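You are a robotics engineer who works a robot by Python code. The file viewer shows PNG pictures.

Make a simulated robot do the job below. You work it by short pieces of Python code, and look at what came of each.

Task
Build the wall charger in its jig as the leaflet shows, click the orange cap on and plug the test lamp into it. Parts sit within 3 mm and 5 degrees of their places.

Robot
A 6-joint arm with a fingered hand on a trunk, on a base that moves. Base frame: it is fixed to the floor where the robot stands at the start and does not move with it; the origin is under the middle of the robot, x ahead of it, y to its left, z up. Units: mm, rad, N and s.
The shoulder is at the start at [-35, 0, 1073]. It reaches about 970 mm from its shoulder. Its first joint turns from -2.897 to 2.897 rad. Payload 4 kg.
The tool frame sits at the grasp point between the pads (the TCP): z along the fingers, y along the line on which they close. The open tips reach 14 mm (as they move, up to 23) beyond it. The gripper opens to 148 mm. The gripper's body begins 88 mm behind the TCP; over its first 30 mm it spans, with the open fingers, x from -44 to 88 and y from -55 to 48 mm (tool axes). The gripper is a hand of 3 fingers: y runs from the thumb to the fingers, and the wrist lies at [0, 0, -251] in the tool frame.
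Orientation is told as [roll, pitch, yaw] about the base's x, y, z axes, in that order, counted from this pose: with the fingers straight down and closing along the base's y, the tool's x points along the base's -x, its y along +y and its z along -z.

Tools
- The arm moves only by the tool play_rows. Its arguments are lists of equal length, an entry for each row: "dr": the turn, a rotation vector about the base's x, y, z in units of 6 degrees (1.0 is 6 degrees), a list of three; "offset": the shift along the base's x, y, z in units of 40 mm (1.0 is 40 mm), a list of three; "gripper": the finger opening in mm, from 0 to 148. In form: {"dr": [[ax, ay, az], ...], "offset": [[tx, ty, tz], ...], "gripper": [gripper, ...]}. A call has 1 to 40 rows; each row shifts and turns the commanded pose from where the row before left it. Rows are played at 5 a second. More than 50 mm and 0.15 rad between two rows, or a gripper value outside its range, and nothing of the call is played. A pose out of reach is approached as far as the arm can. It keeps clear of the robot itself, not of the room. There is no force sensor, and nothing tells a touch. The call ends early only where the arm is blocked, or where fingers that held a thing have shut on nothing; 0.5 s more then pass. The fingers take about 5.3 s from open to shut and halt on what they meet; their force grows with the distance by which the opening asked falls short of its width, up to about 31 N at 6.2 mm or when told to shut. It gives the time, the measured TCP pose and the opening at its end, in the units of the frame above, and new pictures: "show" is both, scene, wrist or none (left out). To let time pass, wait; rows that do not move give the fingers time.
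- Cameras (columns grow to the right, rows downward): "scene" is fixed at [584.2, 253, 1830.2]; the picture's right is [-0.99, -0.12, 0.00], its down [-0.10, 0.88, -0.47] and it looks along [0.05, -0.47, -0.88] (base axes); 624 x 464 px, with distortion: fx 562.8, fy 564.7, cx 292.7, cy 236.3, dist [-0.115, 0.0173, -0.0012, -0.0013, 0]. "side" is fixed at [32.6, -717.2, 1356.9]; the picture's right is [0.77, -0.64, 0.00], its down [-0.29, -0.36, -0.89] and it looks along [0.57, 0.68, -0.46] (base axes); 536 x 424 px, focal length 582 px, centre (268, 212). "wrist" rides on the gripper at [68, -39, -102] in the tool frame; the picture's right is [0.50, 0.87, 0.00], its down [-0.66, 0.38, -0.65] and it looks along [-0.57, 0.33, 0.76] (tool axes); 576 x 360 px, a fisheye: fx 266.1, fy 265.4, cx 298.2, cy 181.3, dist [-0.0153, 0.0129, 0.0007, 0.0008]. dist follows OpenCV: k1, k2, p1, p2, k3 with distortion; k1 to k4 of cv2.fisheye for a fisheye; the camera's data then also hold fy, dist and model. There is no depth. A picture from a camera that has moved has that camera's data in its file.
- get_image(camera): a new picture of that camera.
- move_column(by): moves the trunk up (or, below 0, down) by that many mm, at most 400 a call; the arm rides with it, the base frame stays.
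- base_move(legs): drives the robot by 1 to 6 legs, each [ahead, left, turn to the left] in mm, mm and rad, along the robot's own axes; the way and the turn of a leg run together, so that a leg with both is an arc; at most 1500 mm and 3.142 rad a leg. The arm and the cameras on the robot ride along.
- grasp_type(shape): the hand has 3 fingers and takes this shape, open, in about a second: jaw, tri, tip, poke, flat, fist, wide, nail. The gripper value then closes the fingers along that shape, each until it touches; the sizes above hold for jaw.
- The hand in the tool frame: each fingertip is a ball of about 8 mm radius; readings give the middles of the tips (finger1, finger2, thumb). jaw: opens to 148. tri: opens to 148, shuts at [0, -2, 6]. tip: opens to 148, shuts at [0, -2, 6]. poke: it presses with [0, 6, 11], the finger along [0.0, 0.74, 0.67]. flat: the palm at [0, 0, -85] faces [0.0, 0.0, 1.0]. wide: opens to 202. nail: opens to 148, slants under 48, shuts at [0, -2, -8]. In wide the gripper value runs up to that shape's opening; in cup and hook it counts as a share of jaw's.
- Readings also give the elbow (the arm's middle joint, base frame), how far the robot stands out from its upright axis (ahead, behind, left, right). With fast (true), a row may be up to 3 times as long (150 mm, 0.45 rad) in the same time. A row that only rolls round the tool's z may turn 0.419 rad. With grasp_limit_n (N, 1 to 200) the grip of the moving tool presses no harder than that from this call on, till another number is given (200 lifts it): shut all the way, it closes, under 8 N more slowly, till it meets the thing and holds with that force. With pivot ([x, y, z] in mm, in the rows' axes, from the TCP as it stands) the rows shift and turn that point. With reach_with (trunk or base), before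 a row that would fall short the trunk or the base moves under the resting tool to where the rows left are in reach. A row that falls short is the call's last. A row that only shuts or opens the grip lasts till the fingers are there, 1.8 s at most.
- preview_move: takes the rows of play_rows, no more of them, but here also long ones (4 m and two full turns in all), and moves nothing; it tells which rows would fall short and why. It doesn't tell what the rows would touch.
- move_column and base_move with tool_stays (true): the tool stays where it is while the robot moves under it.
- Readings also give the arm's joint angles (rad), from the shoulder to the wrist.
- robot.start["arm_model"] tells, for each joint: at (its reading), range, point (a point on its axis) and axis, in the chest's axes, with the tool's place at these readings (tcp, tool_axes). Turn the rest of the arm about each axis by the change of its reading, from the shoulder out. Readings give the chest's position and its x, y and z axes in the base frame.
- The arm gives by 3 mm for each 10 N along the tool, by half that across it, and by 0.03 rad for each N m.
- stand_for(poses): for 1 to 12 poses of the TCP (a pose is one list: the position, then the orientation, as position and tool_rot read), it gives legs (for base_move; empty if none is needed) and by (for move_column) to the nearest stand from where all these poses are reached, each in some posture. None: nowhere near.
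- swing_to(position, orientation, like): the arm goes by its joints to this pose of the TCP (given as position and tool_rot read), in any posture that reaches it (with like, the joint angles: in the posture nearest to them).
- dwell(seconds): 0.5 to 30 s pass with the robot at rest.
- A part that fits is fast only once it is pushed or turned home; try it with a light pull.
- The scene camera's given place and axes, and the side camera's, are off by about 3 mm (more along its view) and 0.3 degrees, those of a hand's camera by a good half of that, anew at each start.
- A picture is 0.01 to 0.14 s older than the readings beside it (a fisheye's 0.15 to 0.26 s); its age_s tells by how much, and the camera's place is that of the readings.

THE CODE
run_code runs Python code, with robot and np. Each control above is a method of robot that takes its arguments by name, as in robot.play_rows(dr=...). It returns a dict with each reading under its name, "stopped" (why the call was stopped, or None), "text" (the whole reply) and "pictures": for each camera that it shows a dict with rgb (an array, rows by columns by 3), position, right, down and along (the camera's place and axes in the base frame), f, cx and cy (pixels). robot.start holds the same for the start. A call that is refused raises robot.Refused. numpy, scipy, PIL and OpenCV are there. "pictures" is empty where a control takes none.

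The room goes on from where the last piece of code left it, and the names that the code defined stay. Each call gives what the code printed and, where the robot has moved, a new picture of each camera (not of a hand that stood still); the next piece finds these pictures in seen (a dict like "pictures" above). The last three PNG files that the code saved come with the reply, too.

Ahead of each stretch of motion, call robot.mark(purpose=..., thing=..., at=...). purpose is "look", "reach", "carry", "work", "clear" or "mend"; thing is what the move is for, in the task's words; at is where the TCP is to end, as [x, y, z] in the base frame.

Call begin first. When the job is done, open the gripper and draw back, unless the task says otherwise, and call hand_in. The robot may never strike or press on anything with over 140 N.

Request:
begin()

```text
The code runs in /workdir/runs/start0.
time: 0.0
position: [334.9, 84.8, 1153.6]
tool_rot: [-0.001, -0.001, 0.001]
finger_gap: 147.8
shape: jaw
fingertips: [[71.4, 41.3, 6.3], [-71.4, 40.6, 5.9], [-0.6, -82.5, 5.9]]
joint angles: [-0.271, -0.175, 0.0, 1.815, -0.045, 1.339, -1.293]
elbow: [-0.5, -7.7, 1446.5]
trunk travel left (down, up): [-226.0, 91.0]
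robot x, y, heading: [-2.1, 0.9, 0.001]
stands out: [417.0, 302.0, 361.0, 260.0]
chest position: [-64.0, 1.4, 1079.9]
chest axes: [[0.9857, 0.0, -0.1682], [0.0, 1.0, 0.0], [0.1682, 0.0, 0.9857]]
at 0 s; pictures: scene, wrist, side
```

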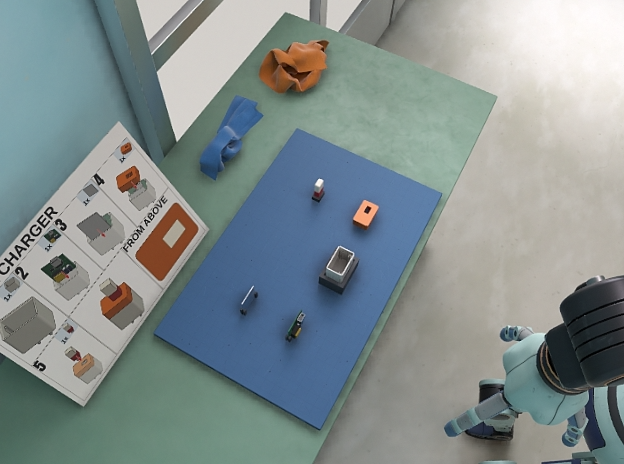

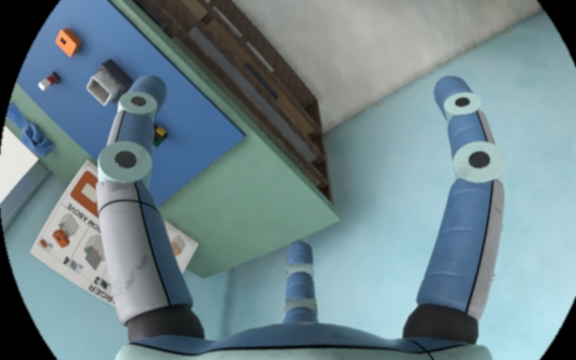

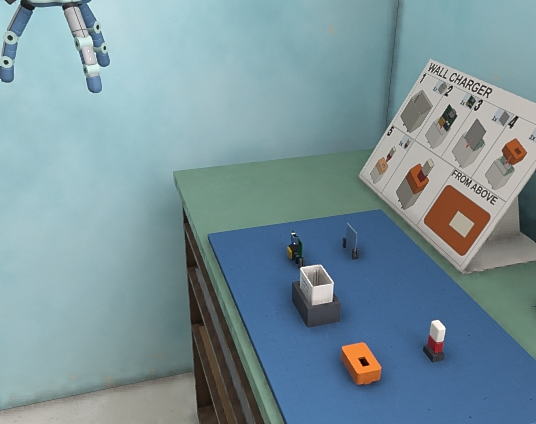

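```python
import cv2, os
from PIL import Image
print(robot.start.keys())
print(robot.start['text'])
print(robot.start['arm_model'])
P=robot.start['pictures']
for k,v in P.items():
    print(k,{a:(b if a!='rgb' else b.shape) for a,b in v.items()})
def crop(pic,x0,y0,x1,y1,s,name):
    im=pic['rgb'] if isinstance(pic,dict) else pic
    c=cv2.resize(np.ascontiguousarray(im[y0:y1,x0:x1]),None,fx=s,fy=s,interpolation=cv2.INTER_CUBIC)
    Image.fromarray(c).save(name)
crop(P['scene'],0,110,220,420,4,'a.png')
crop(P['side'],350,50,536,280,5,'b.png')
crop(P['scene'],220,160,400,360,5,'c.png')
```

```text
dict_keys(['stopped', 'text', 'time', 'position', 'tool_rot', 'finger_gap', 'shape', 'fingertips', 'joint angles', 'elbow', 'trunk travel left (down, up)', 'robot x, y, heading', 'stands out', 'chest position', 'chest axes', 'pictures', 'arm_model'])
time: 0.0
position: [334.9, 84.8, 1153.6]
tool_rot: [-0.001, -0.001, 0.001]
finger_gap: 147.8
shape: jaw
fingertips: [[71.4, 41.3, 6.3], [-71.4, 40.6, 5.9], [-0.6, -82.5, 5.9]]
joint angles: [-0.271, -0.175, 0.0, 1.815, -0.045, 1.339, -1.293]
elbow: [-0.5, -7.7, 1446.5]
trunk travel left (down, up): [-226.0, 91.0]
robot x, y, heading: [-2.1, 0.9, 0.001]
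stands out: [417.0, 302.0, 361.0, 260.0]
chest position: [-64.0, 1.4, 1079.9]
chest axes: [[0.9857, 0.0, -0.1682], [0.0, 1.0, 0.0], [0.1682, 0.0, 0.9857]]
{'at': [-0.27088, -0.17383, 0.0, 1.81427, -0.04625, 1.33832, -1.29294], 'range': [[-2.86234, 2.86234], [-1.46608, 2.05949], [0.0, 0.0], [0.03491, 2.56563], [-2.86234, 2.86234], [-2.00713, 2.00713], [-3.00197, 3.00197]], 'point': [[30.0, 0.0, -167.5], [30.0, 0.0, 0.0], [11.3, -5.2, 110.6], [3.7, -7.3, 375.3], [112.6, 22.9, 405.6], [338.4, 85.7, 389.2], [350.2, 85.7, 320.2]], 'axis': [[0.0, 0.0, -1.0], [-0.2676, 0.9635, 0.0], [0.0, 0.0, 0.0], [-0.2676, 0.9635, 0.0], [0.9612, 0.2669, -0.0697], [-0.2704, 0.9616, -0.0461], [0.1683, 0.0, -0.9857]], 'slides': [False, False, False, False, False, False, False], 'tcp': [380.6, 85.7, 142.1], 'tool_axes': [[-0.9857, 0.0, -0.1683], [0.0, 1.0, 0.0], [0.1683, 0.0, -0.9857]]}
scene {'position': array([ 584.2,  253. , 1830.2]), 'right': array([-0.9933, -0.1152,  0.    ]), 'down': array([-0.1016,  0.8764, -0.4708]), 'along': array([ 0.0542, -0.4676, -0.8823]), 'f': 562.8, 'cx': 292.7, 'cy': 236.3, 'fy': 564.7, 'dist': array([-0.115 ,  0.0173, -0.0012, -0.0013,  0.    ]), 'model': 'radial', 'age_s': 0.028, 'rgb': (464, 624, 3)}
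wrist {'position': array([ 267.8,   46.6, 1254.6]), 'right': array([-0.5002,  0.8659, -0.001 ]), 'down': array([0.6548, 0.379 , 0.654 ]), 'along': array([ 0.5667,  0.3264, -0.7565]), 'f': 266.1, 'cx': 298.2, 'cy': 181.3, 'fy': 265.4, 'dist': array([-0.0153,  0.0129,  0.0007,  0.0008]), 'model': 'fisheye', 'age_s': 0.235, 'rgb': (360, 576, 3)}
side {'position': array([  32.6, -717.2, 1356.9]), 'right': array([ 0.7702, -0.6378,  0.    ]), 'down': array([-0.2944, -0.3555, -0.8871]), 'along': array([ 0.5658,  0.6833, -0.4616]), 'f': 582.5, 'cx': 268.0, 'cy': 212.0, 'age_s': 0.03, 'rgb': (424, 536, 3)}
at 0 s; pictures: a.png, b.png, c.png
```

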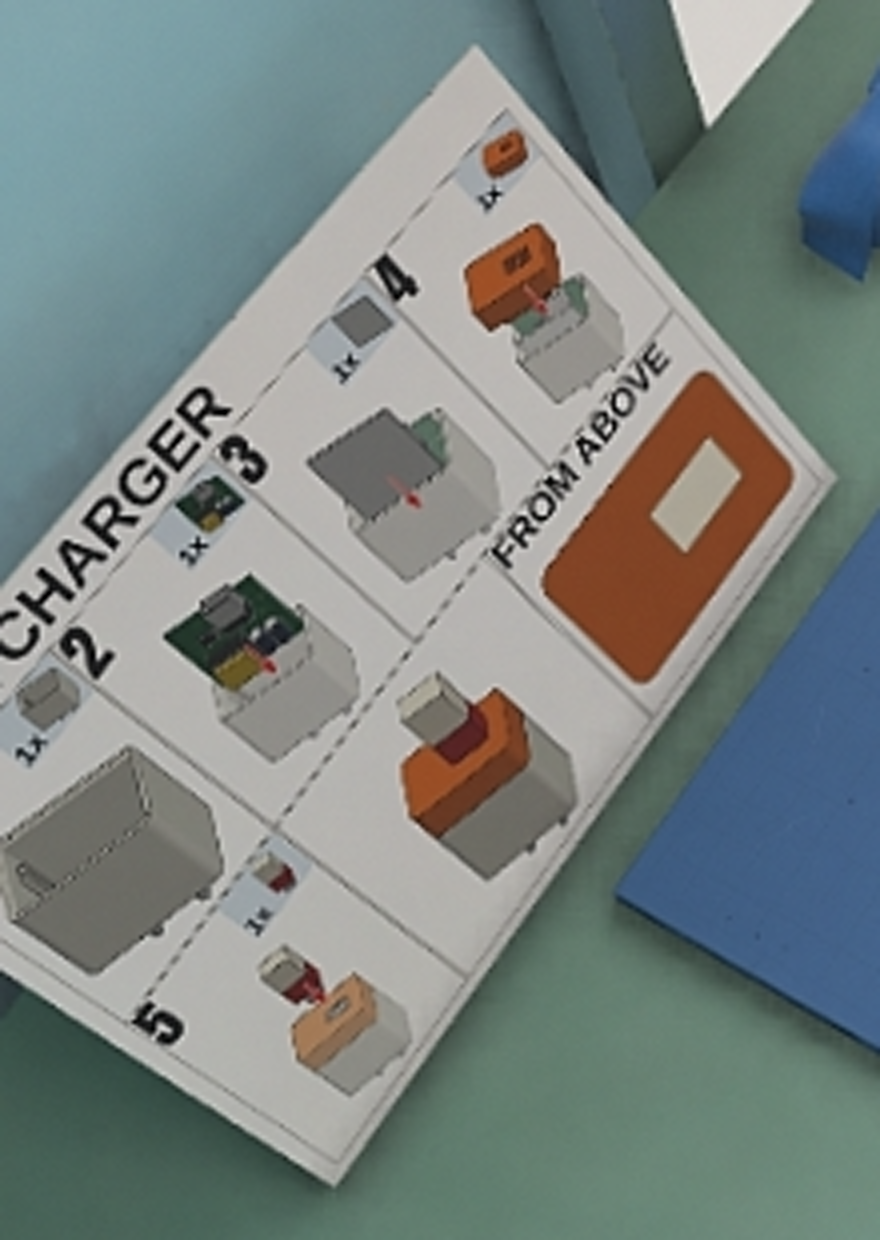

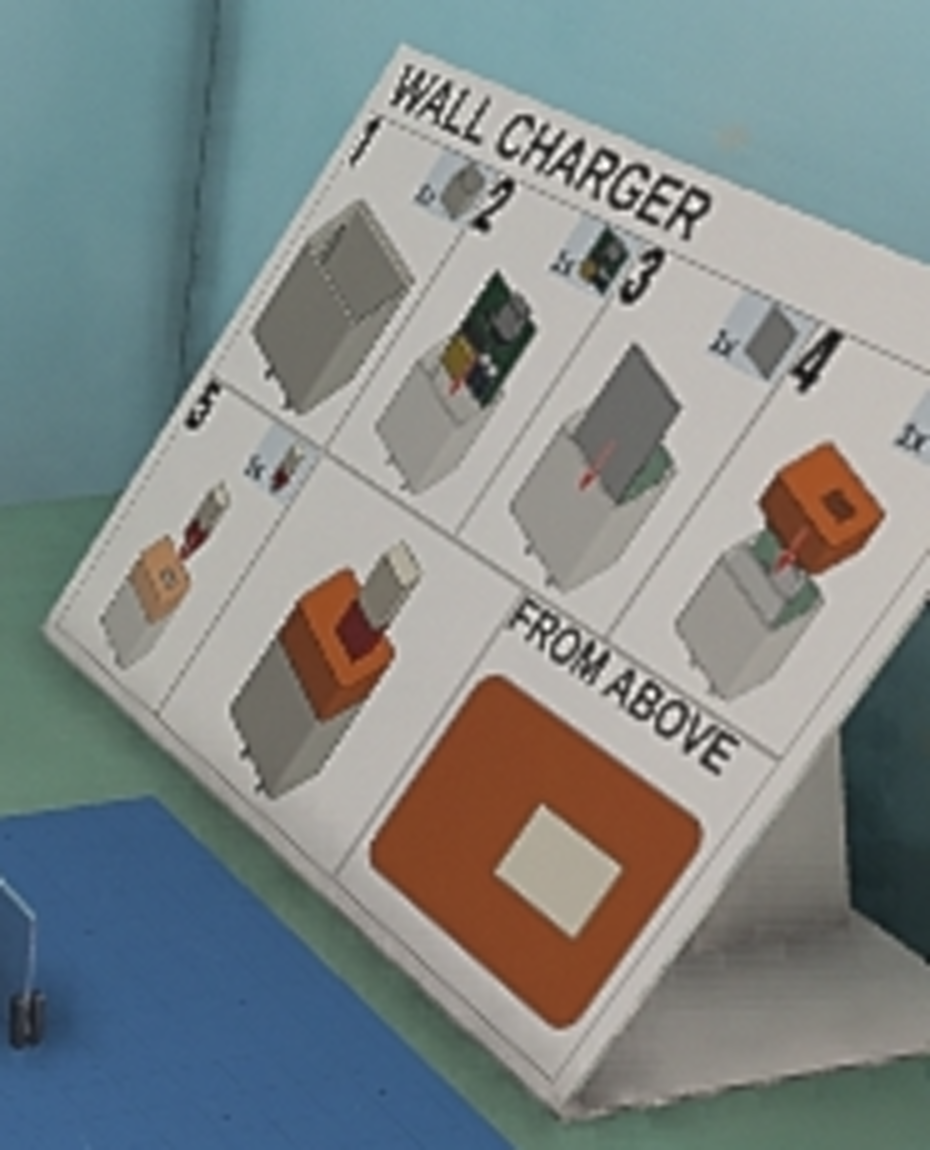

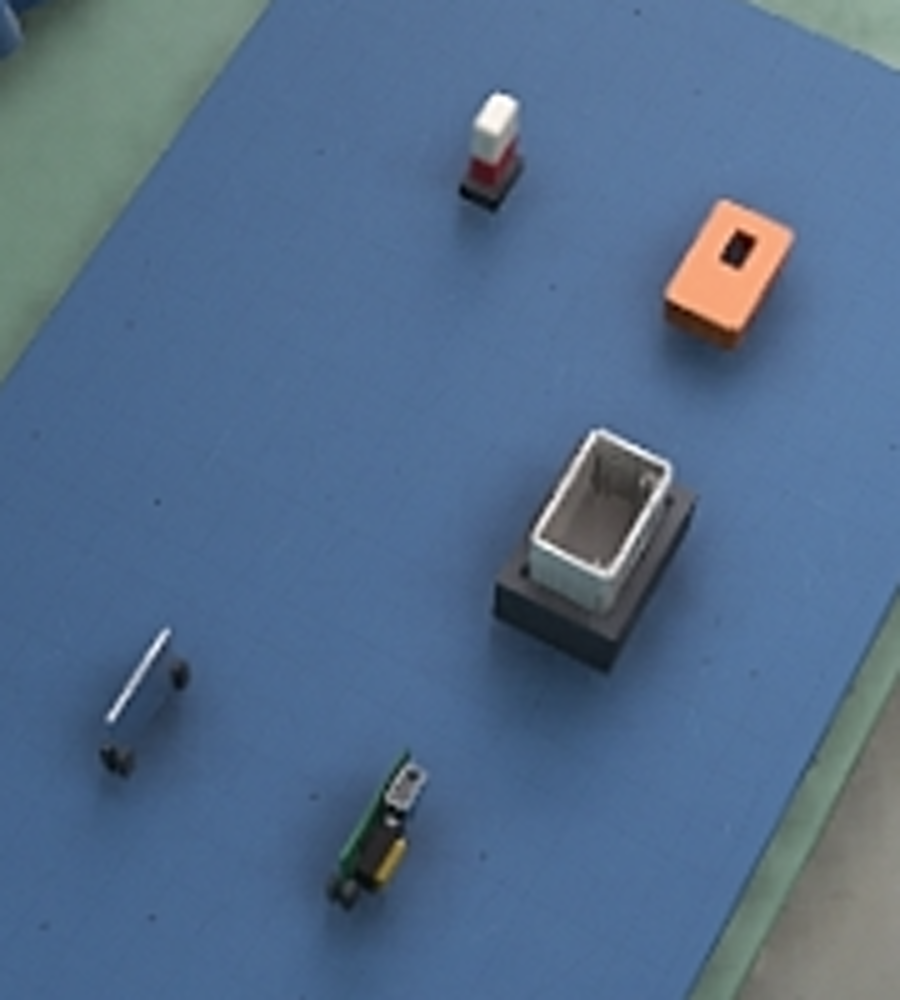

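```python
def avg(cam,n=8):
    ims=[];
    for i in range(n):
        r=robot.get_image(camera=cam); p=r['pictures'][cam]; ims.append(p['rgb'].astype(np.float32))
    p=dict(p); p['f32']=np.mean(ims,0); p['rgb']=np.clip(p['f32']+.5,0,255).astype(np.uint8)
    p['sd']=np.std(ims,0).mean()
    return p
S0=avg('scene');D0=avg('side');W0=avg('wrist')
print(S0['sd'],D0['sd'],W0['sd'])
def Rc(p): return np.array([p['right'],p['down'],p['along']],float)
def Kc(p): return np.array([[p['f'],0,p['cx']],[0,p.get('fy',p['f']),p['cy']],[0,0,1.]])
def proj(p,X):
    X=np.atleast_2d(np.array(X,float)); Y=(X-p['position'])@Rc(p).T
    m=p.get('model')
    fx,fy=p['f'],p.get('fy',p['f'])
    if m=='fisheye':
        r=np.hypot(Y[:,0],Y[:,1]); th=np.arctan2(r,Y[:,2]); k=p['dist']
        td=th*(1+k[0]*th**2+k[1]*th**4+k[2]*th**6+k[3]*th**8)
        s=td/np.maximum(r,1e-9); x=Y[:,0]*s;y=Y[:,1]*s
    else:
        x=Y[:,0]/Y[:,2];y=Y[:,1]/Y[:,2]
        if m=='radial':
            k1,k2,p1,p2,k3=p['dist']; r2=x*x+y*y; d=1+k1*r2+k2*r2**2+k3*r2**3
            x,y=x*d+2*p1*x*y+p2*(r2+2*x*x), y*d+p1*(r2+2*y*y)+2*p2*x*y
    return np.c_[fx*x+p['cx'],fy*y+p['cy']]
def ray(p,uv):
    uv=np.atleast_2d(np.array(uv,float)); m=p.get('model')
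    if m=='fisheye':
        x=(uv[:,0]-p['cx'])/p['f'];y=(uv[:,1]-p['cy'])/p['fy']; td=np.hypot(x,y); th=td.copy();k=p['dist']
        for i in range(30): th=td/(1+k[0]*th**2+k[1]*th**4+k[2]*th**6+k[3]*th**8)
        s=np.sin(th)/np.maximum(td,1e-9); d=np.c_[x*s,y*s,np.cos(th)]
    elif m=='radial':
        n=cv2.undistortPoints(uv.reshape(-1,1,2),Kc(p),np.array(p['dist'])).reshape(-1,2); d=np.c_[n,np.ones(len(n))]
    else:
        d=np.c_[(uv[:,0]-p['cx'])/p['f'],(uv[:,1]-p['cy'])/p['f'],np.ones(len(uv))]
    d=d@Rc(p); return d/np.linalg.norm(d,axis=1,keepdims=True)
def onz(p,uv,z):
    d=ray(p,uv); t=(z-p['position'][2])/d[:,2]; return p['position']+d*t[:,None]
def tri(*obs):
    A=np.zeros((3,3));b=np.zeros(3);L=[]
    for p,uv in obs:
        d=ray(p,uv)[0];M=np.eye(3)-np.outer(d,d);A+=M;b+=M@p['position'];L.append((M,p['position']))
    X=np.linalg.solve(A,b); return X,[round(float(np.linalg.norm(M@(X-c))),2) for M,c in L]
def crop(pic,x0,y0,x1,y1,s,name=None,pts=None,lines=None,grid=10,gamma=1.0):
    im=pic['rgb'] if isinstance(pic,dict) else pic
    c=cv2.resize(np.ascontiguousarray(im[y0:y1,x0:x1]),None,fx=s,fy=s,interpolation=cv2.INTER_CUBIC)
    if gamma!=1: c=(255*(c/255.)**gamma).astype(np.uint8)
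    T=lambda q:(int(round((q[0]-x0+.5)*s-.5)),int(round((q[1]-y0+.5)*s-.5)))
    if grid:
        for x in range(-(-x0//grid)*grid,x1,grid):
            u=T((x,0))[0]; cv2.line(c,(u,0),(u,8),(255,255,0),1); cv2.putText(c,str(x),(u-12,20),0,.4,(255,255,0),1)
        for y in range(-(-y0//grid)*grid,y1,grid):
            v=T((0,y))[1]; cv2.line(c,(0,v),(8,v),(255,255,0),1); cv2.putText(c,str(y),(10,v+4),0,.4,(255,255,0),1)
    if pts is not None:
        for q in pts: cv2.drawMarker(c,T(q),(255,0,255),cv2.MARKER_CROSS,9,1)
    if lines is not None:
        for l in lines:
            for a,b in zip(l[:-1],l[1:]): cv2.line(c,T(a),T(b),(255,0,255),1,cv2.LINE_AA)
    if name: Image.fromarray(c).save(name)
    return c
np.set_printoptions(precision=2,suppress=True)
crop(D0,275,215,375,335,10,'a.png',gamma=.8)
crop(D0,330,310,460,395,8,'b.png',gamma=.8)
crop(S0,310,235,370,300,16,'c.png',gamma=.8)
```

```text
0.69054925 0.70015115 4.2283564
at 0 s; pictures: a.png, b.png, c.png
```

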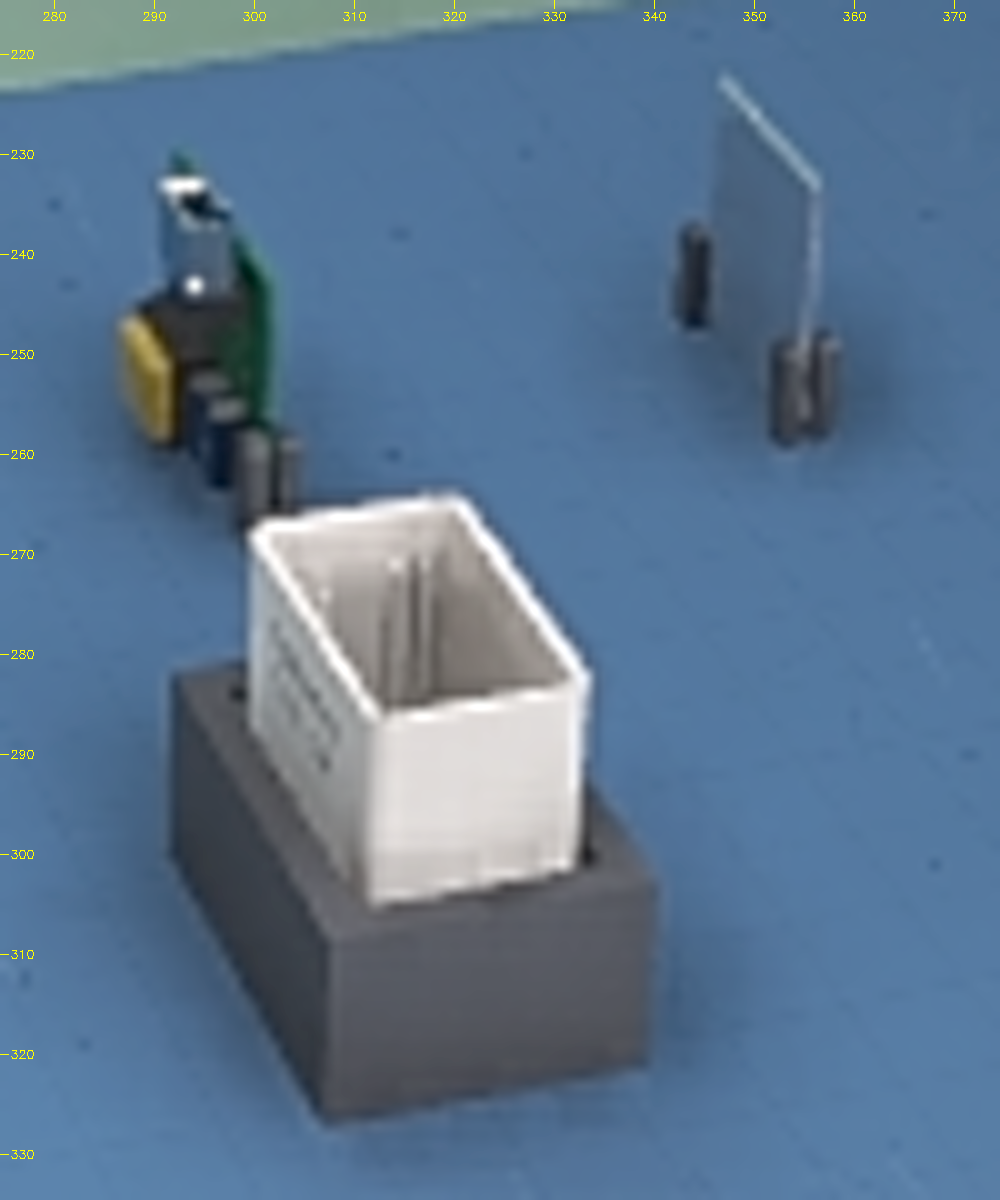

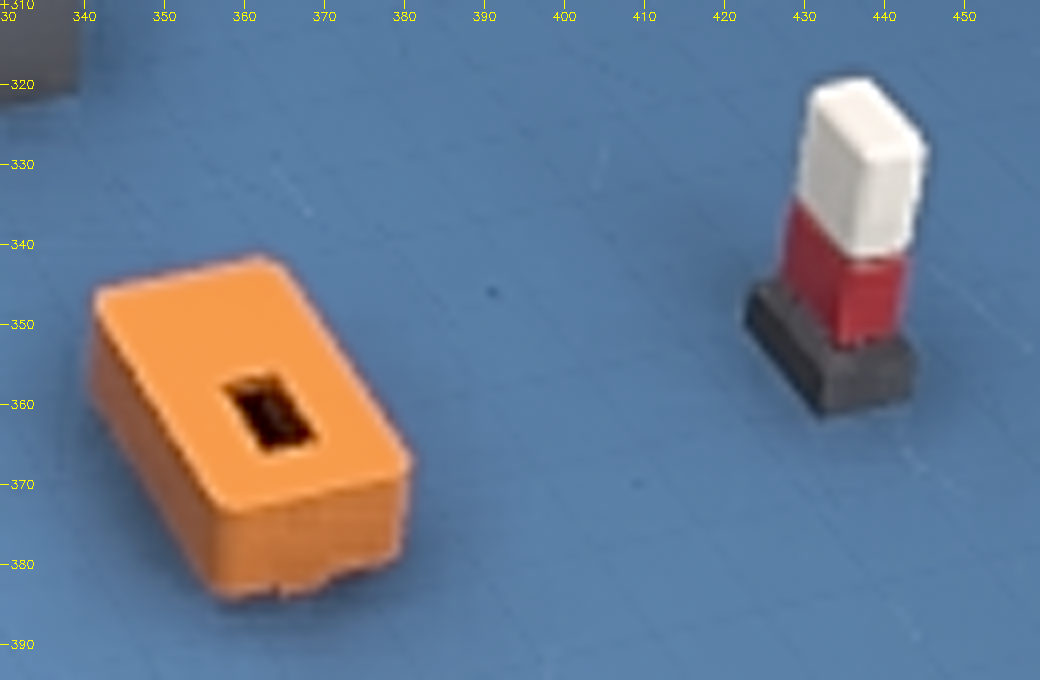

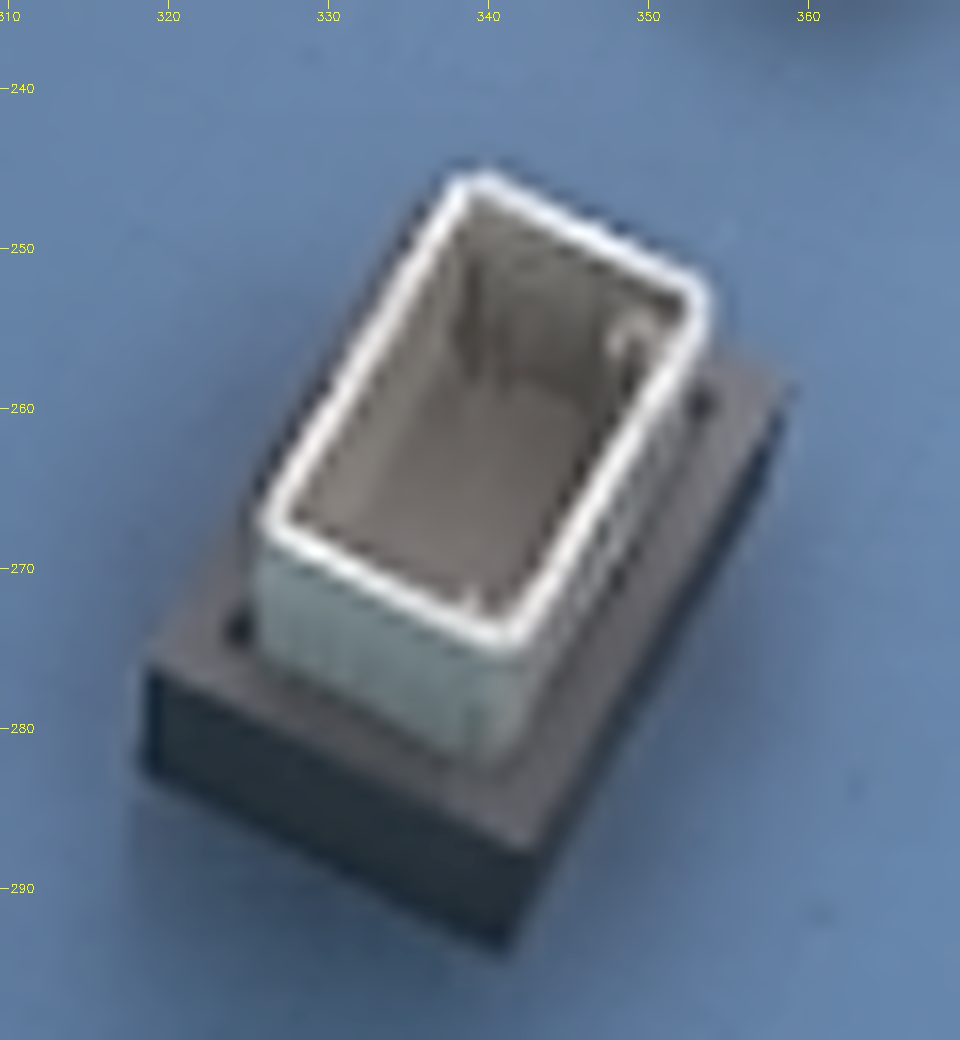

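```python
crop(S0,230,275,320,350,11,'a.png',gamma=.8)
crop(S0,300,170,390,235,11,'b.png',gamma=.8)
# leaflet corners
sc={'TR':(475/4-.4,110+45/4-.4),'BR':(836/4-.4,110+478/4-.4),'BL':(335/4-.4,110+1187/4-.4)}
sd={'TL':(350+402/5-.4,50+43/5-.4),'BL':(350+44/5-.4,50+632/5-.4),'BR':(350+564/5-.4,50+1116/5-.4)}
BL,e=tri((S0,sc['BL']),(D0,sd['BL']));print(BL,e)
BR,e=tri((S0,sc['BR']),(D0,sd['BR']));print(BR,e)
u=(BR-BL)/np.linalg.norm(BR-BL)
d=ray(S0,sc['TR'])[0]; TR=S0['position']+d*((BR-S0['position'])@u)/(d@u); print(TR)
d=ray(D0,sd['TL'])[0]; TL=D0['position']+d*((BL-D0['position'])@u)/(d@u); print(TL)
def rect(p,O,U,V,w,h):
    a,b=np.meshgrid(np.linspace(0,1,w),np.linspace(0,1,h))
    X=O+a.reshape(-1,1)*U+b.reshape(-1,1)*V
    q=proj(p,X).reshape(h,w,2).astype(np.float32)
    return cv2.remap(p['rgb'],q[...,0],q[...,1],cv2.INTER_CUBIC)
V=BL-TL
w=1100;h=int(w*np.linalg.norm(V)/np.linalg.norm(BR-BL))
Image.fromarray(np.vstack([rect(S0,TL,BR-BL,V,w,h),rect(D0,TL,BR-BL,V,w,h)])).save('c.png')
```

```text
[983.7  101.84 807.37] [0.5, 0.5]
[ 822.36 -286.04  805.22] [0.94, 0.94]
[ 962.52 -345.78 1063.82]
[1120.47   43.51 1068.52]
at 0 s; pictures: a.png, b.png, c.png
```

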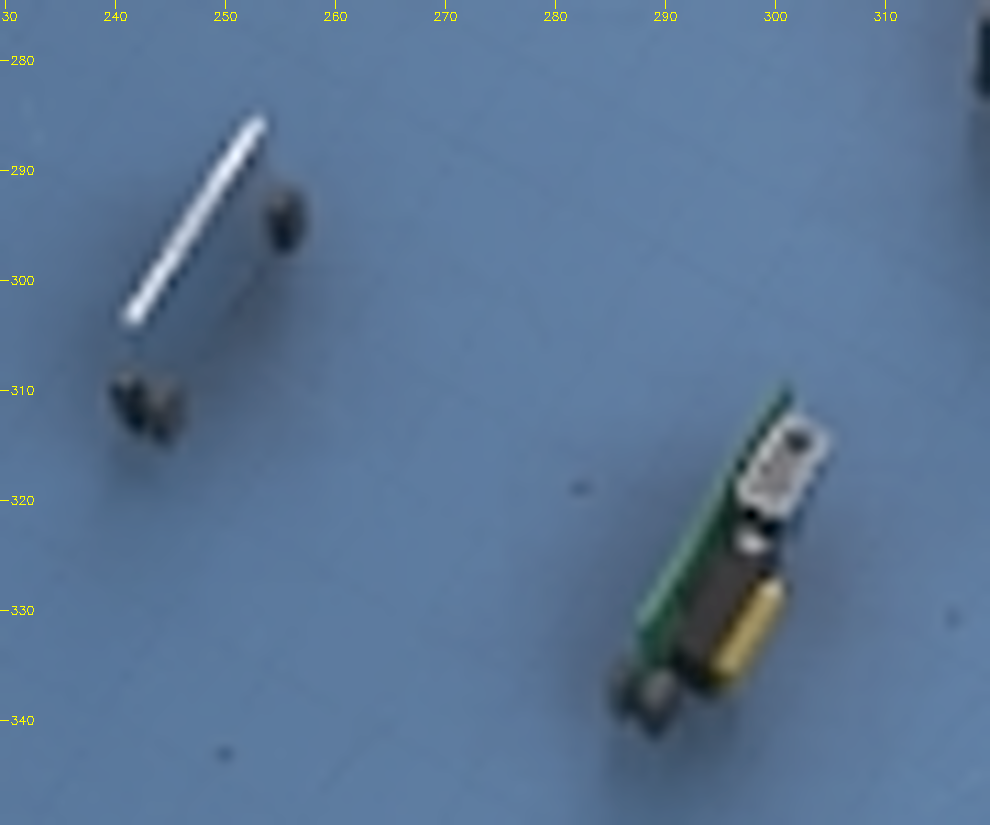

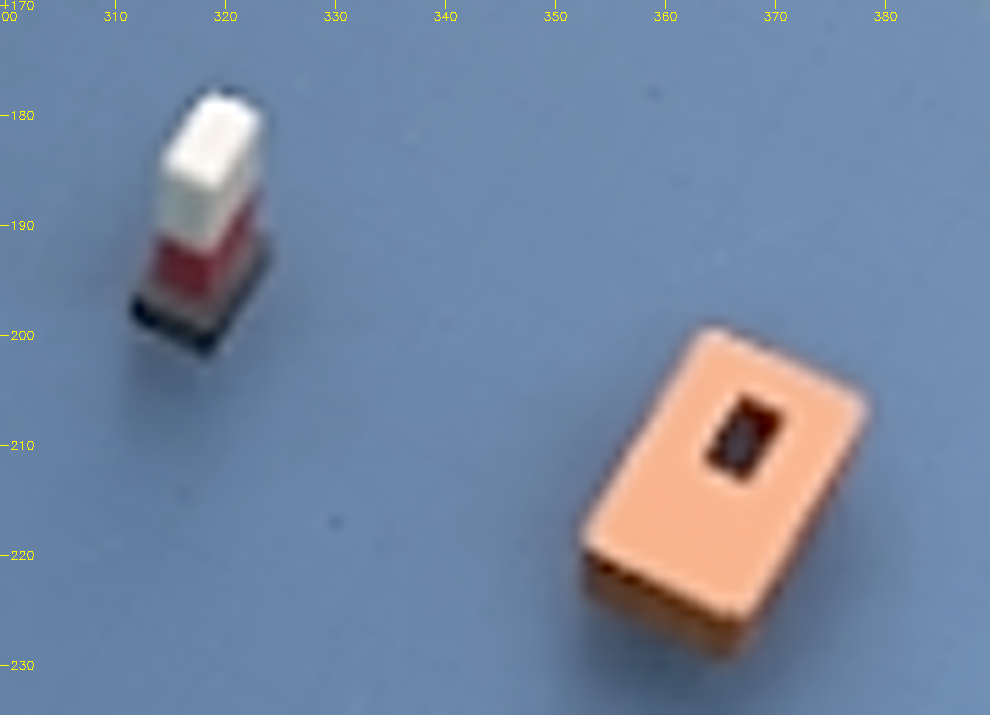

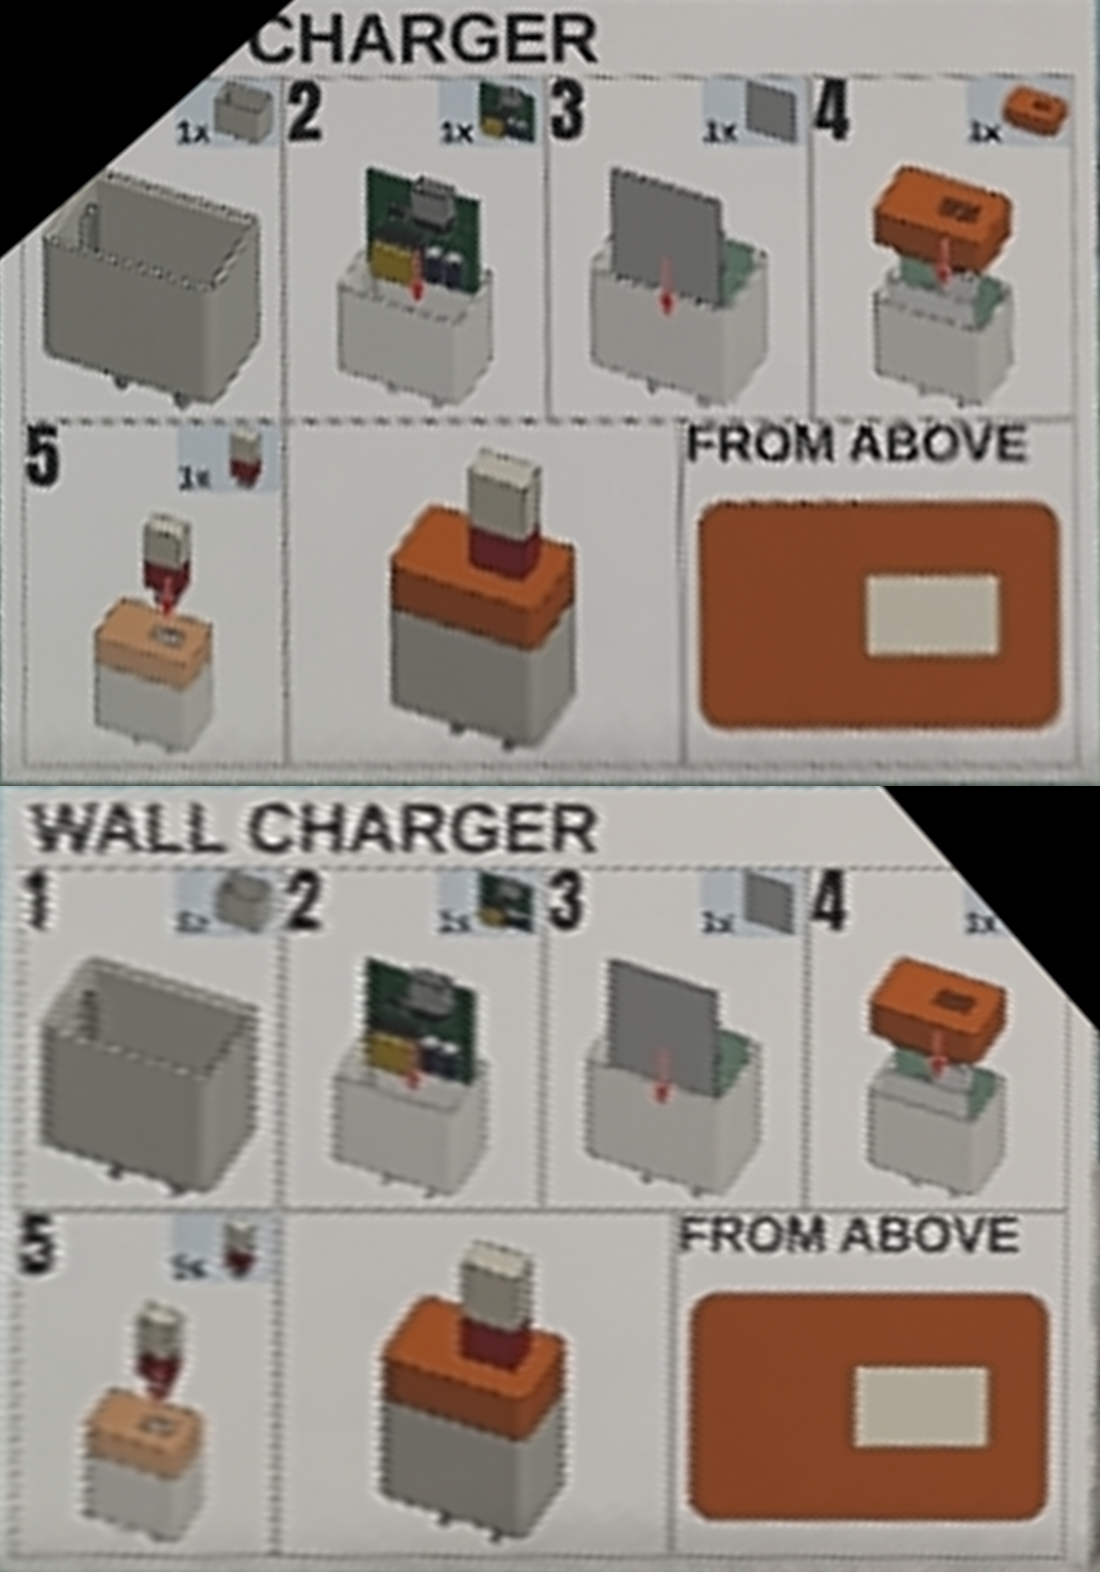

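```python
def px(x0,y0,s): return lambda X,Y:(x0+(X+.5)/s-.5,y0+(Y+.5)/s-.5)
sh=px(310,235,16); dh=px(275,215,10); sb=px(230,275,11); sl=px(300,170,11); dl=px(330,310,8)
pairs={
'hA':(sh(470,175),dh(588,683)),'hB':(sh(708,290),dh(378,718)),'hC':(sh(510,645),dh(255,528)),'hD':(sh(265,520),dh(453,497)),
'jB':(sh(795,385),dh(332,935)),'jC':(sh(535,848),dh(172,675)),'jCb':(sh(505,958),dh(170,858)),
'plR':(sb(260,120),dh(820,188)),'plL':(sb(130,322),dh(722,78)),
'bdR':(sb(788,388),dh(270,270)),'bdL':(sb(642,625),dh(178,152)),
'usb':(sb(783,465),dh(196,203)),
'lamp':(sl(212,138),dl(868,120)),
'capA':(sl(705,322),dl(416,468)),'capB':(sl(873,400),dl(222,514)),'capC':(sl(738,622),dl(90,291)),'capD':(sl(578,543),dl(275,254)),'win':(sl(744,438),dl(270,412)),
'matC':((320.5,429.5),(208.5,234)),'matD':((153.5,335),(381,210))}
G={}
for k,(a,b) in pairs.items():
    X,e=tri((S0,a),(D0,b));G[k]=X;print(k,X,e)
def ang(a,b): d=G[a]-G[b]; return round(np.degrees(np.arctan2(d[1],d[0])),2),round(np.linalg.norm(d),1)
for a,b in [('hD','hA'),('hC','hB'),('hA','hB'),('hD','hC'),('jC','jB'),('plL','plR'),('bdL','bdR'),('capD','capA'),('capC','capB'),('capA','capB'),('capD','capC'),('matD','matC')]: print(a,b,ang(a,b))
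crop(W0,20,15,190,160,6,'a.png',pts=proj(W0,np.array(list(G.values()))))
```

```text
hA [ 551.8  -240.52  878.88] [1.69, 1.69]
hB [ 522.35 -228.17  879.28] [2.06, 2.06]
hC [ 542.28 -180.09  879.18] [1.88, 1.88]
hD [ 571.75 -192.62  878.95] [2.07, 2.07]
jB [ 509.71 -232.35  849.29] [1.27, 1.27]
jC [ 536.32 -168.39  848.93] [1.53, 1.53]
jCb [ 537.04 -168.39  814.25] [1.73, 1.73]
plR [ 703.54 -146.53  864.84] [1.37, 1.37]
plL [ 719.78 -108.13  864.54] [1.34, 1.34]
bdR [ 609.91 -108.89  866.39] [0.94, 0.94]
bdL [628.62 -65.99 863.87] [1.58, 1.58]
usb [608.57 -92.73 872.76] [1.59, 1.59]
lamp [ 603.13 -386.3   866.92] [2.2, 2.2]
capA [ 507.13 -374.63  838.91] [2.51, 2.51]
capB [ 475.14 -361.77  838.81] [1.94, 1.94]
capC [ 497.73 -311.47  838.44] [2.09, 2.09]
capD [ 528.34 -324.78  838.51] [1.85, 1.85]
win [ 498.75 -350.68  838.59] [2.07, 2.07]
matC [554.24  88.77 814.08] [0.26, 0.26]
matD [885.71 -47.91 809.74] [1.15, 1.15]
hD hA (np.float64(67.39), np.float64(51.9))
hC hB (np.float64(67.48), np.float64(52.0))
hA hB (np.float64(-22.76), np.float64(31.9))
hD hC (np.float64(-23.03), np.float64(32.0))
jC jB (np.float64(67.41), np.float64(69.3))
plL plR (np.float64(67.08), np.float64(41.7))
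bdL bdR (np.float64(66.45), np.float64(46.9))
capD capA (np.float64(66.96), np.float64(54.2))
capC capB (np.float64(65.82), np.float64(55.1))
capA capB (np.float64(-21.9), np.float64(34.5))
capD capC (np.float64(-23.5), np.float64(33.4))
matD matC (np.float64(-22.41), np.float64(358.6))
at 0 s; pictures: a.png
```

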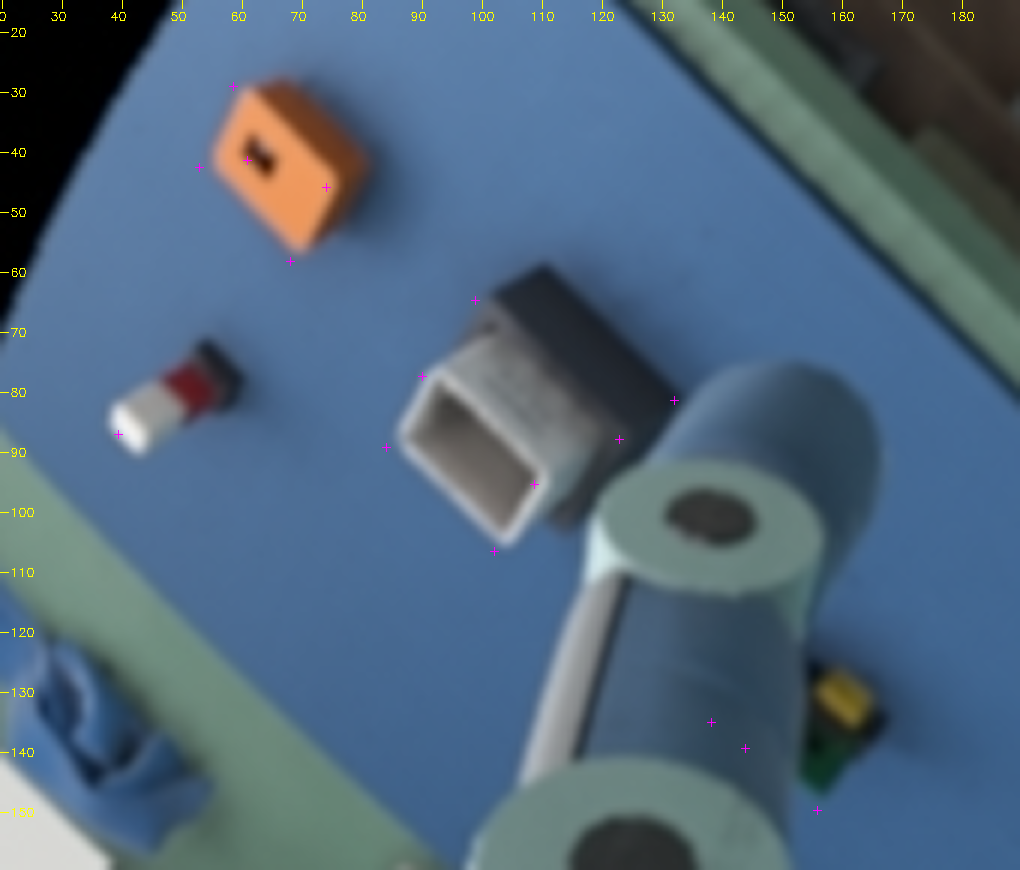

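```python
from scipy.spatial.transform import Rotation as Rot
TH=np.radians(-22.6); U=np.array([np.cos(TH),np.sin(TH),0]); Vv=np.array([-np.sin(TH),np.cos(TH),0]); Z=np.array([0,0,1.])
H0=np.mean([G[k] for k in ('hA','hB','hC','hD')],0); print(H0)
def loc(X): d=np.array(X)-H0; return np.array([d@U,d@Vv,X[2]])
for k in G: print(k,loc(G[k]))
YAW=TH-np.pi/2
R0=np.diag([-1.,1,-1])
def Rt(rpy): return Rot.from_euler('xyz',rpy).as_matrix()@R0
poses=[[619,-87,865],[619,-87,960],[712,-127,865],[712,-127,960],[547,-210,890],[547,-210,980],[502,-343,835],[603,-386,860],[603,-386,980]]
poses=[p+[0,0,YAW] for p in poses]
print(robot.stand_for(poses=poses)['text'])
for p in poses: print(p,robot.stand_for(poses=[p])['text'])
st=robot.start
def prev(p,cur=None):
    cur=cur or st
    dr=Rot.from_matrix(Rt(p[3:])@Rt(cur['tool_rot']).T).as_rotvec()/np.radians(6)
    return robot.preview_move(dr=[dr.tolist()],offset=[((np.array(p[:3])-cur['position'])/40).tolist()],gripper=[60])['text']
for p in poses: print(p[:3],prev(p))
```

```text
[ 547.04 -210.35  879.07]
hA [ 15.98 -26.03 878.88]
hB [-15.95 -25.94 879.28]
hC [-16.02  26.11 879.18]
hD [ 15.99  25.86 878.95]
jB [-26.02 -34.66 849.29]
jC [-26.03  34.61 848.93]
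jCb [-25.36  34.89 814.25]
plR [119.96 119.06 864.84]
plL [120.19 160.75 864.54]
bdR [ 19.05 117.82 866.39]
bdL [ 19.83 164.62 863.87]
usb [ 11.6  132.23 872.76]
lamp [ 119.4  -140.88  866.92]
capA [  26.28 -167.    838.91]
capB [  -8.19 -167.42  838.81]
capC [  -6.67 -112.31  838.44]
capD [  26.7  -112.83  838.51]
win [   9.34 -148.12  838.59]
matC [-108.31  278.92  814.08]
matD [250.23 280.12 809.74]
legs: [[150.0, -75.0, 0.0]]
by: 0.0
[619, -87, 865, 0, 0, np.float64(-1.9652407377456151)] legs: [[75.0, -75.0, 0.0]]
by: 0.0
[619, -87, 960, 0, 0, np.float64(-1.9652407377456151)] legs: [[150.0, 0.0, 0.0]]
by: 0.0
[712, -127, 865, 0, 0, np.float64(-1.9652407377456151)] legs: [[225.0, 75.0, 0.0]]
by: 0.0
[712, -127, 960, 0, 0, np.float64(-1.9652407377456151)] legs: [[225.0, 75.0, 0.0]]
by: 0.0
[547, -210, 890, 0, 0, np.float64(-1.9652407377456151)] legs: [[75.0, 0.0, 0.0]]
by: 0.0
[547, -210, 980, 0, 0, np.float64(-1.9652407377456151)] legs: [[75.0, 0.0, 0.0]]
by: 0.0
[502, -343, 835, 0, 0, np.float64(-1.9652407377456151)] legs: [[75.0, 0.0, 0.0]]
by: 0.0
[603, -386, 860, 0, 0, np.float64(-1.9652407377456151)] legs: [[150.0, -75.0, 0.0]]
by: 0.0
[603, -386, 980, 0, 0, np.float64(-1.9652407377456151)] legs: [[150.0, -75.0, 0.0]]
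by: 0.0
[619, -87, 865] every row is in reach
fingertips at the last pose, as now bent (base frame): [[684.0, -36.0, 860.0], [629.0, -167.0, 860.0], [543.0, -55.0, 860.0]]
[619, -87, 960] every row is in reach
fingertips at the last pose, as now bent (base frame): [[684.0, -36.0, 955.0], [629.0, -167.0, 955.0], [543.0, -55.0, 955.0]]
[712, -127, 865] would fall short: row 1 (row 1: the arm is stretched; short by 46.0 mm and 0.175 rad; no clear posture reaches the last pose from here; it does with the base 100.0 mm ahead and 0.0 to the left; it does with the tool turned by [0.192, -0.489, 0.0] rad about the base axes; with reach_with the robot looks for a place from which the rows are in reach)
fingertips at the last pose, as now bent (base frame): [[777.0, -76.0, 860.0], [722.0, -207.0, 860.0], [636.0, -95.0, 860.0]]
[712, -127, 960] would fall short: row 1 (row 1: the arm is stretched; short by 59.0 mm and 0.244 rad; no clear posture reaches the last pose from here; it does with the base 100.0 mm ahead and 0.0 to the left; it does with the tool turned by [0.192, -0.489, 0.0] rad about the base axes; with reach_with the robot looks for a place from which the rows are in reach)
fingertips at the last pose, as now bent (base frame): [[777.0, -76.0, 955.0], [722.0, -207.0, 955.0], [636.0, -95.0, 955.0]]
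[547, -210, 890] every row is in reach
fingertips at the last pose, as now bent (base frame): [[612.0, -159.0, 885.0], [557.0, -290.0, 885.0], [471.0, -178.0, 885.0]]
[547, -210, 980] every row is in reach
fingertips at the last pose, as now bent (base frame): [[612.0, -159.0, 975.0], [557.0, -290.0, 975.0], [471.0, -178.0, 975.0]]
[502, -343, 835] every row is in reach
fingertips at the last pose, as now bent (base frame): [[567.0, -292.0, 830.0], [512.0, -423.0, 830.0], [426.0, -311.0, 830.0]]
[603, -386, 860] would fall short: row 1 (row 1: the arm is stretched; short by 27.0 mm and 0.087 rad; no clear posture reaches the last pose from here; it does with the base 100.0 mm ahead and 0.0 to the left; it does with the tool turned by [-0.209, -0.489, 0.0] rad about the base axes; with reach_with the robot looks for a place from which the rows are in reach)
fingertips at the last pose, as now bent (base frame): [[668.0, -335.0, 855.0], [613.0, -466.0, 855.0], [527.0, -354.0, 855.0]]
[603, -386, 980] would fall short: row 1 (row 1: the arm is stretched; short by 50.0 mm and 0.175 rad; no clear posture reaches the last pose from here; it does with the base 71.0 mm ahead and -71.0 to the left; it does with the tool turned by [-0.209, -0.489, 0.0] rad about the base axes; with reach_with the robot looks for a place from which the rows are in reach)
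fingertips at the last pose, as now bent (base frame): [[668.0, -335.0, 975.0], [613.0, -466.0, 975.0], [527.0, -354.0, 975.0]]
at 0 s; pictures: scene, wrist, side
```

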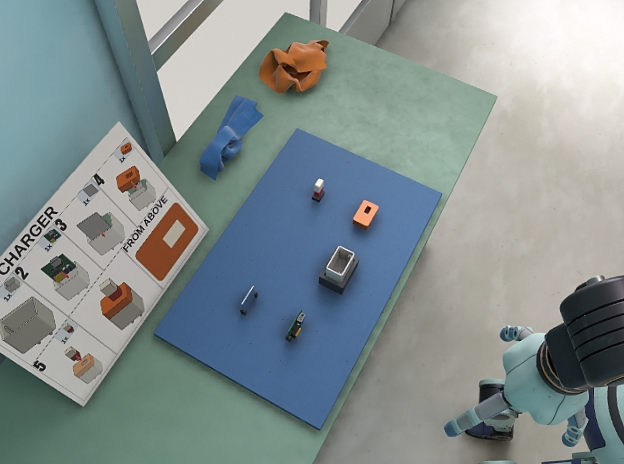

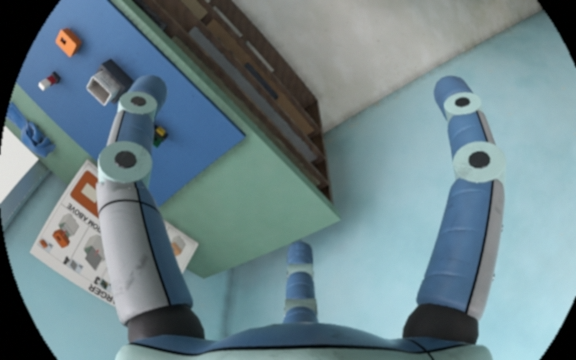

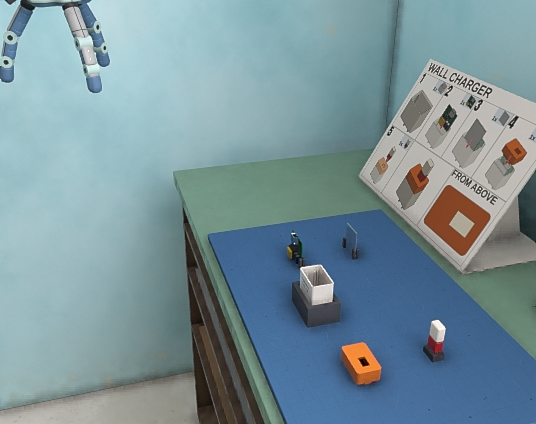

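```python
for z in (0,100,200): print(z,onz(S0,[(480,380),(468,436),(512,438)],z))
tf=onz(S0,[(496,96),(313,463),(400,290)],806);print(tf,tf@U)
crop(S0,420,260,624,464,5,'a.png',gamma=.7,grid=20)
crop(W0,0,0,576,360,2,'b.png',grid=50)
```

```text
0 [[  18.64 -254.37    0.  ]
 [  60.78  -69.19    0.  ]
 [ -82.44  -75.14    0.  ]]
100 [[  49.55 -226.65  100.  ]
 [  89.38  -51.59  100.  ]
 [ -46.02  -57.21  100.  ]]
200 [[  80.45 -198.93  200.  ]
 [ 117.98  -33.98  200.  ]
 [  -9.59  -39.28  200.  ]]
[[ 198.21 -731.06  806.  ]
 [ 561.12  145.7   806.  ]
 [ 422.84 -195.19  806.  ]] [463.93 462.04 465.38]
at 0 s; pictures: a.png, b.png
```

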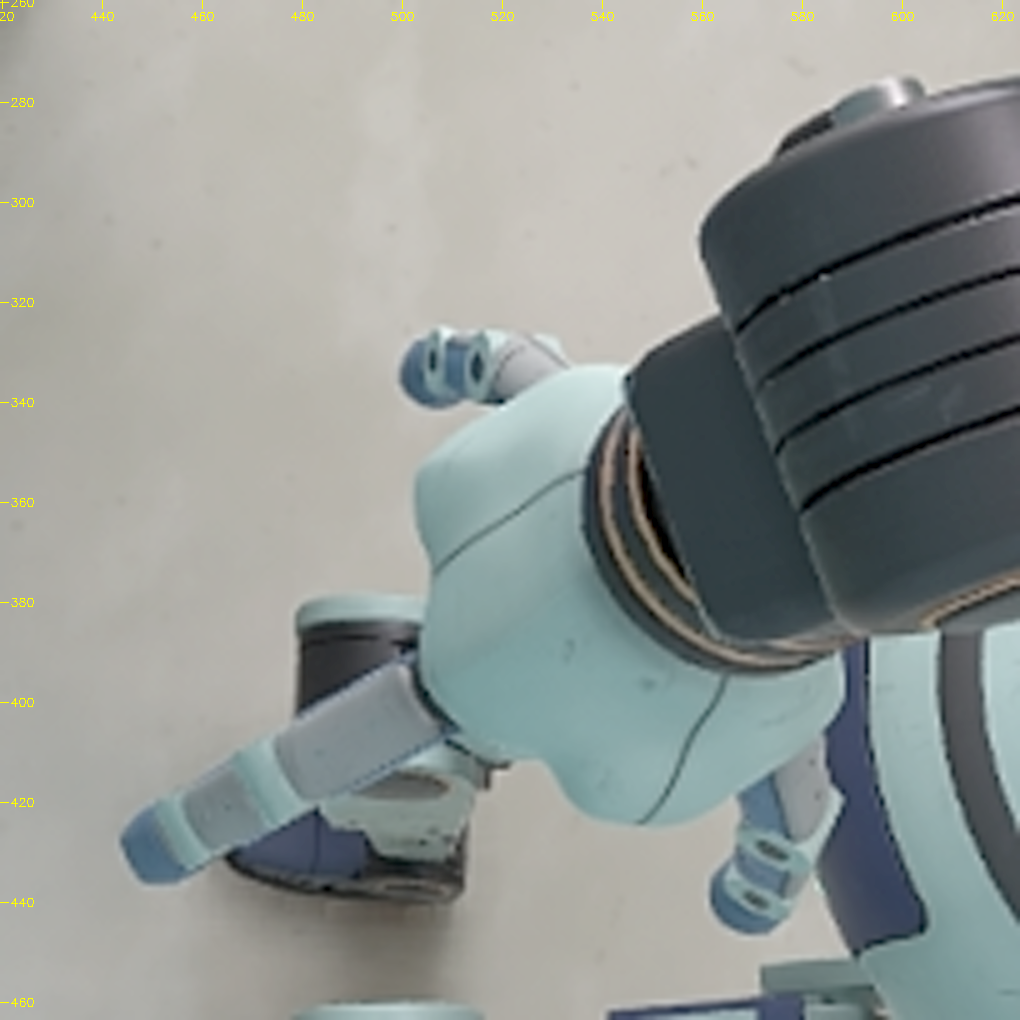

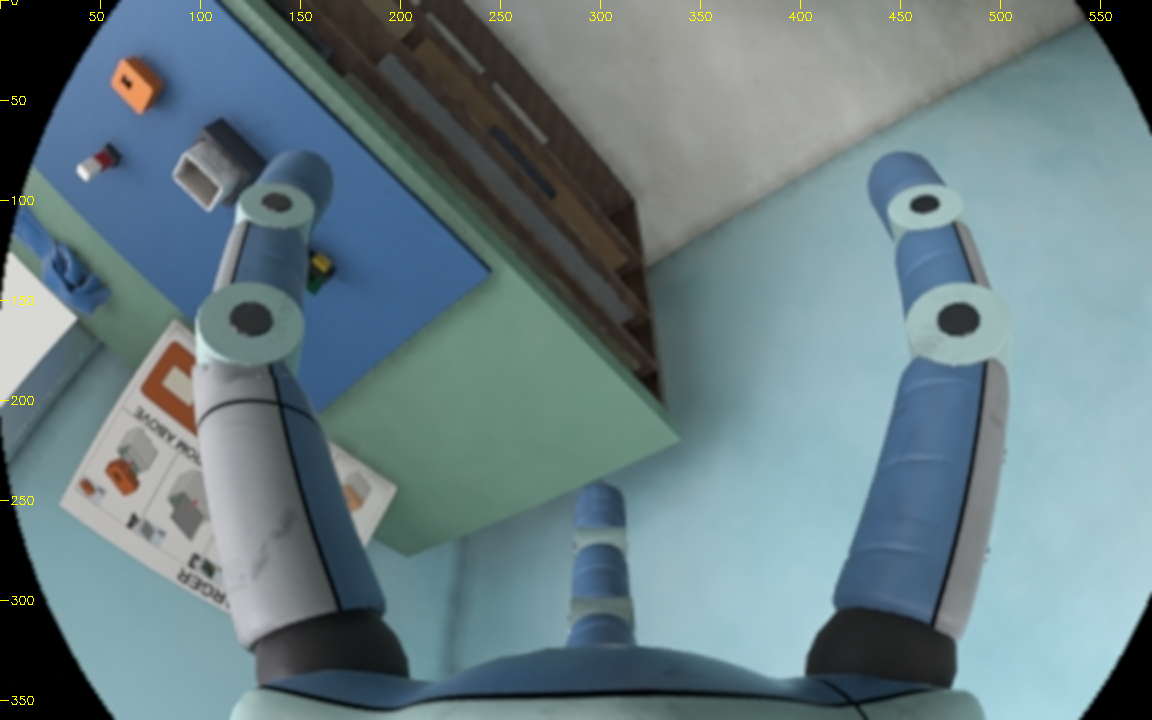

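```python
LOG=[dict(r={k:v for k,v in robot.start.items() if k!='pictures'},scene=S0,side=D0,wrist=W0)]
def snap(r,n=8):
    d=dict(r={k:v for k,v in r.items() if k!='pictures'},scene=avg('scene',3),side=avg('side',3),wrist=avg('wrist',n)); LOG.append(d); print('snap',len(LOG)-1); return d
robot.mark(purpose='reach',thing='circuit board',at=[500,-120,1153])
r=robot.base_move(legs=[[168,-36,-0.394]]); print(r['text'])
L=snap(r)
g=robot.get_image(camera='wrist'); print(g['text']); print(g.keys())
```

```text
time: 1.9
position: [490.2, -115.2, 1154.8]
tool_rot: [0.0, 0.002, -0.394]
finger_gap: 147.8
shape: jaw
fingertips: [[71.4, 41.3, 6.3], [-71.4, 40.6, 5.9], [-0.6, -82.5, 5.9]]
joint angles: [-0.271, -0.175, 0.0, 1.815, -0.045, 1.339, -1.293]
elbow: [145.3, -75.1, 1449.4]
trunk travel left (down, up): [-226.0, 91.0]
robot x, y, heading: [143.2, -67.7, -0.393]
stands out: [418.0, 302.0, 361.0, 260.0]
chest position: [88.8, -41.5, 1078.7]
chest axes: [[0.9102, -0.3782, -0.1687], [0.3837, 0.9235, 0.0001], [0.1558, -0.0648, 0.9857]]
snap 1
taken
dict_keys(['stopped', 'text', 'taken', 'pictures'])
at 2 s; pictures: scene, wrist, side
```

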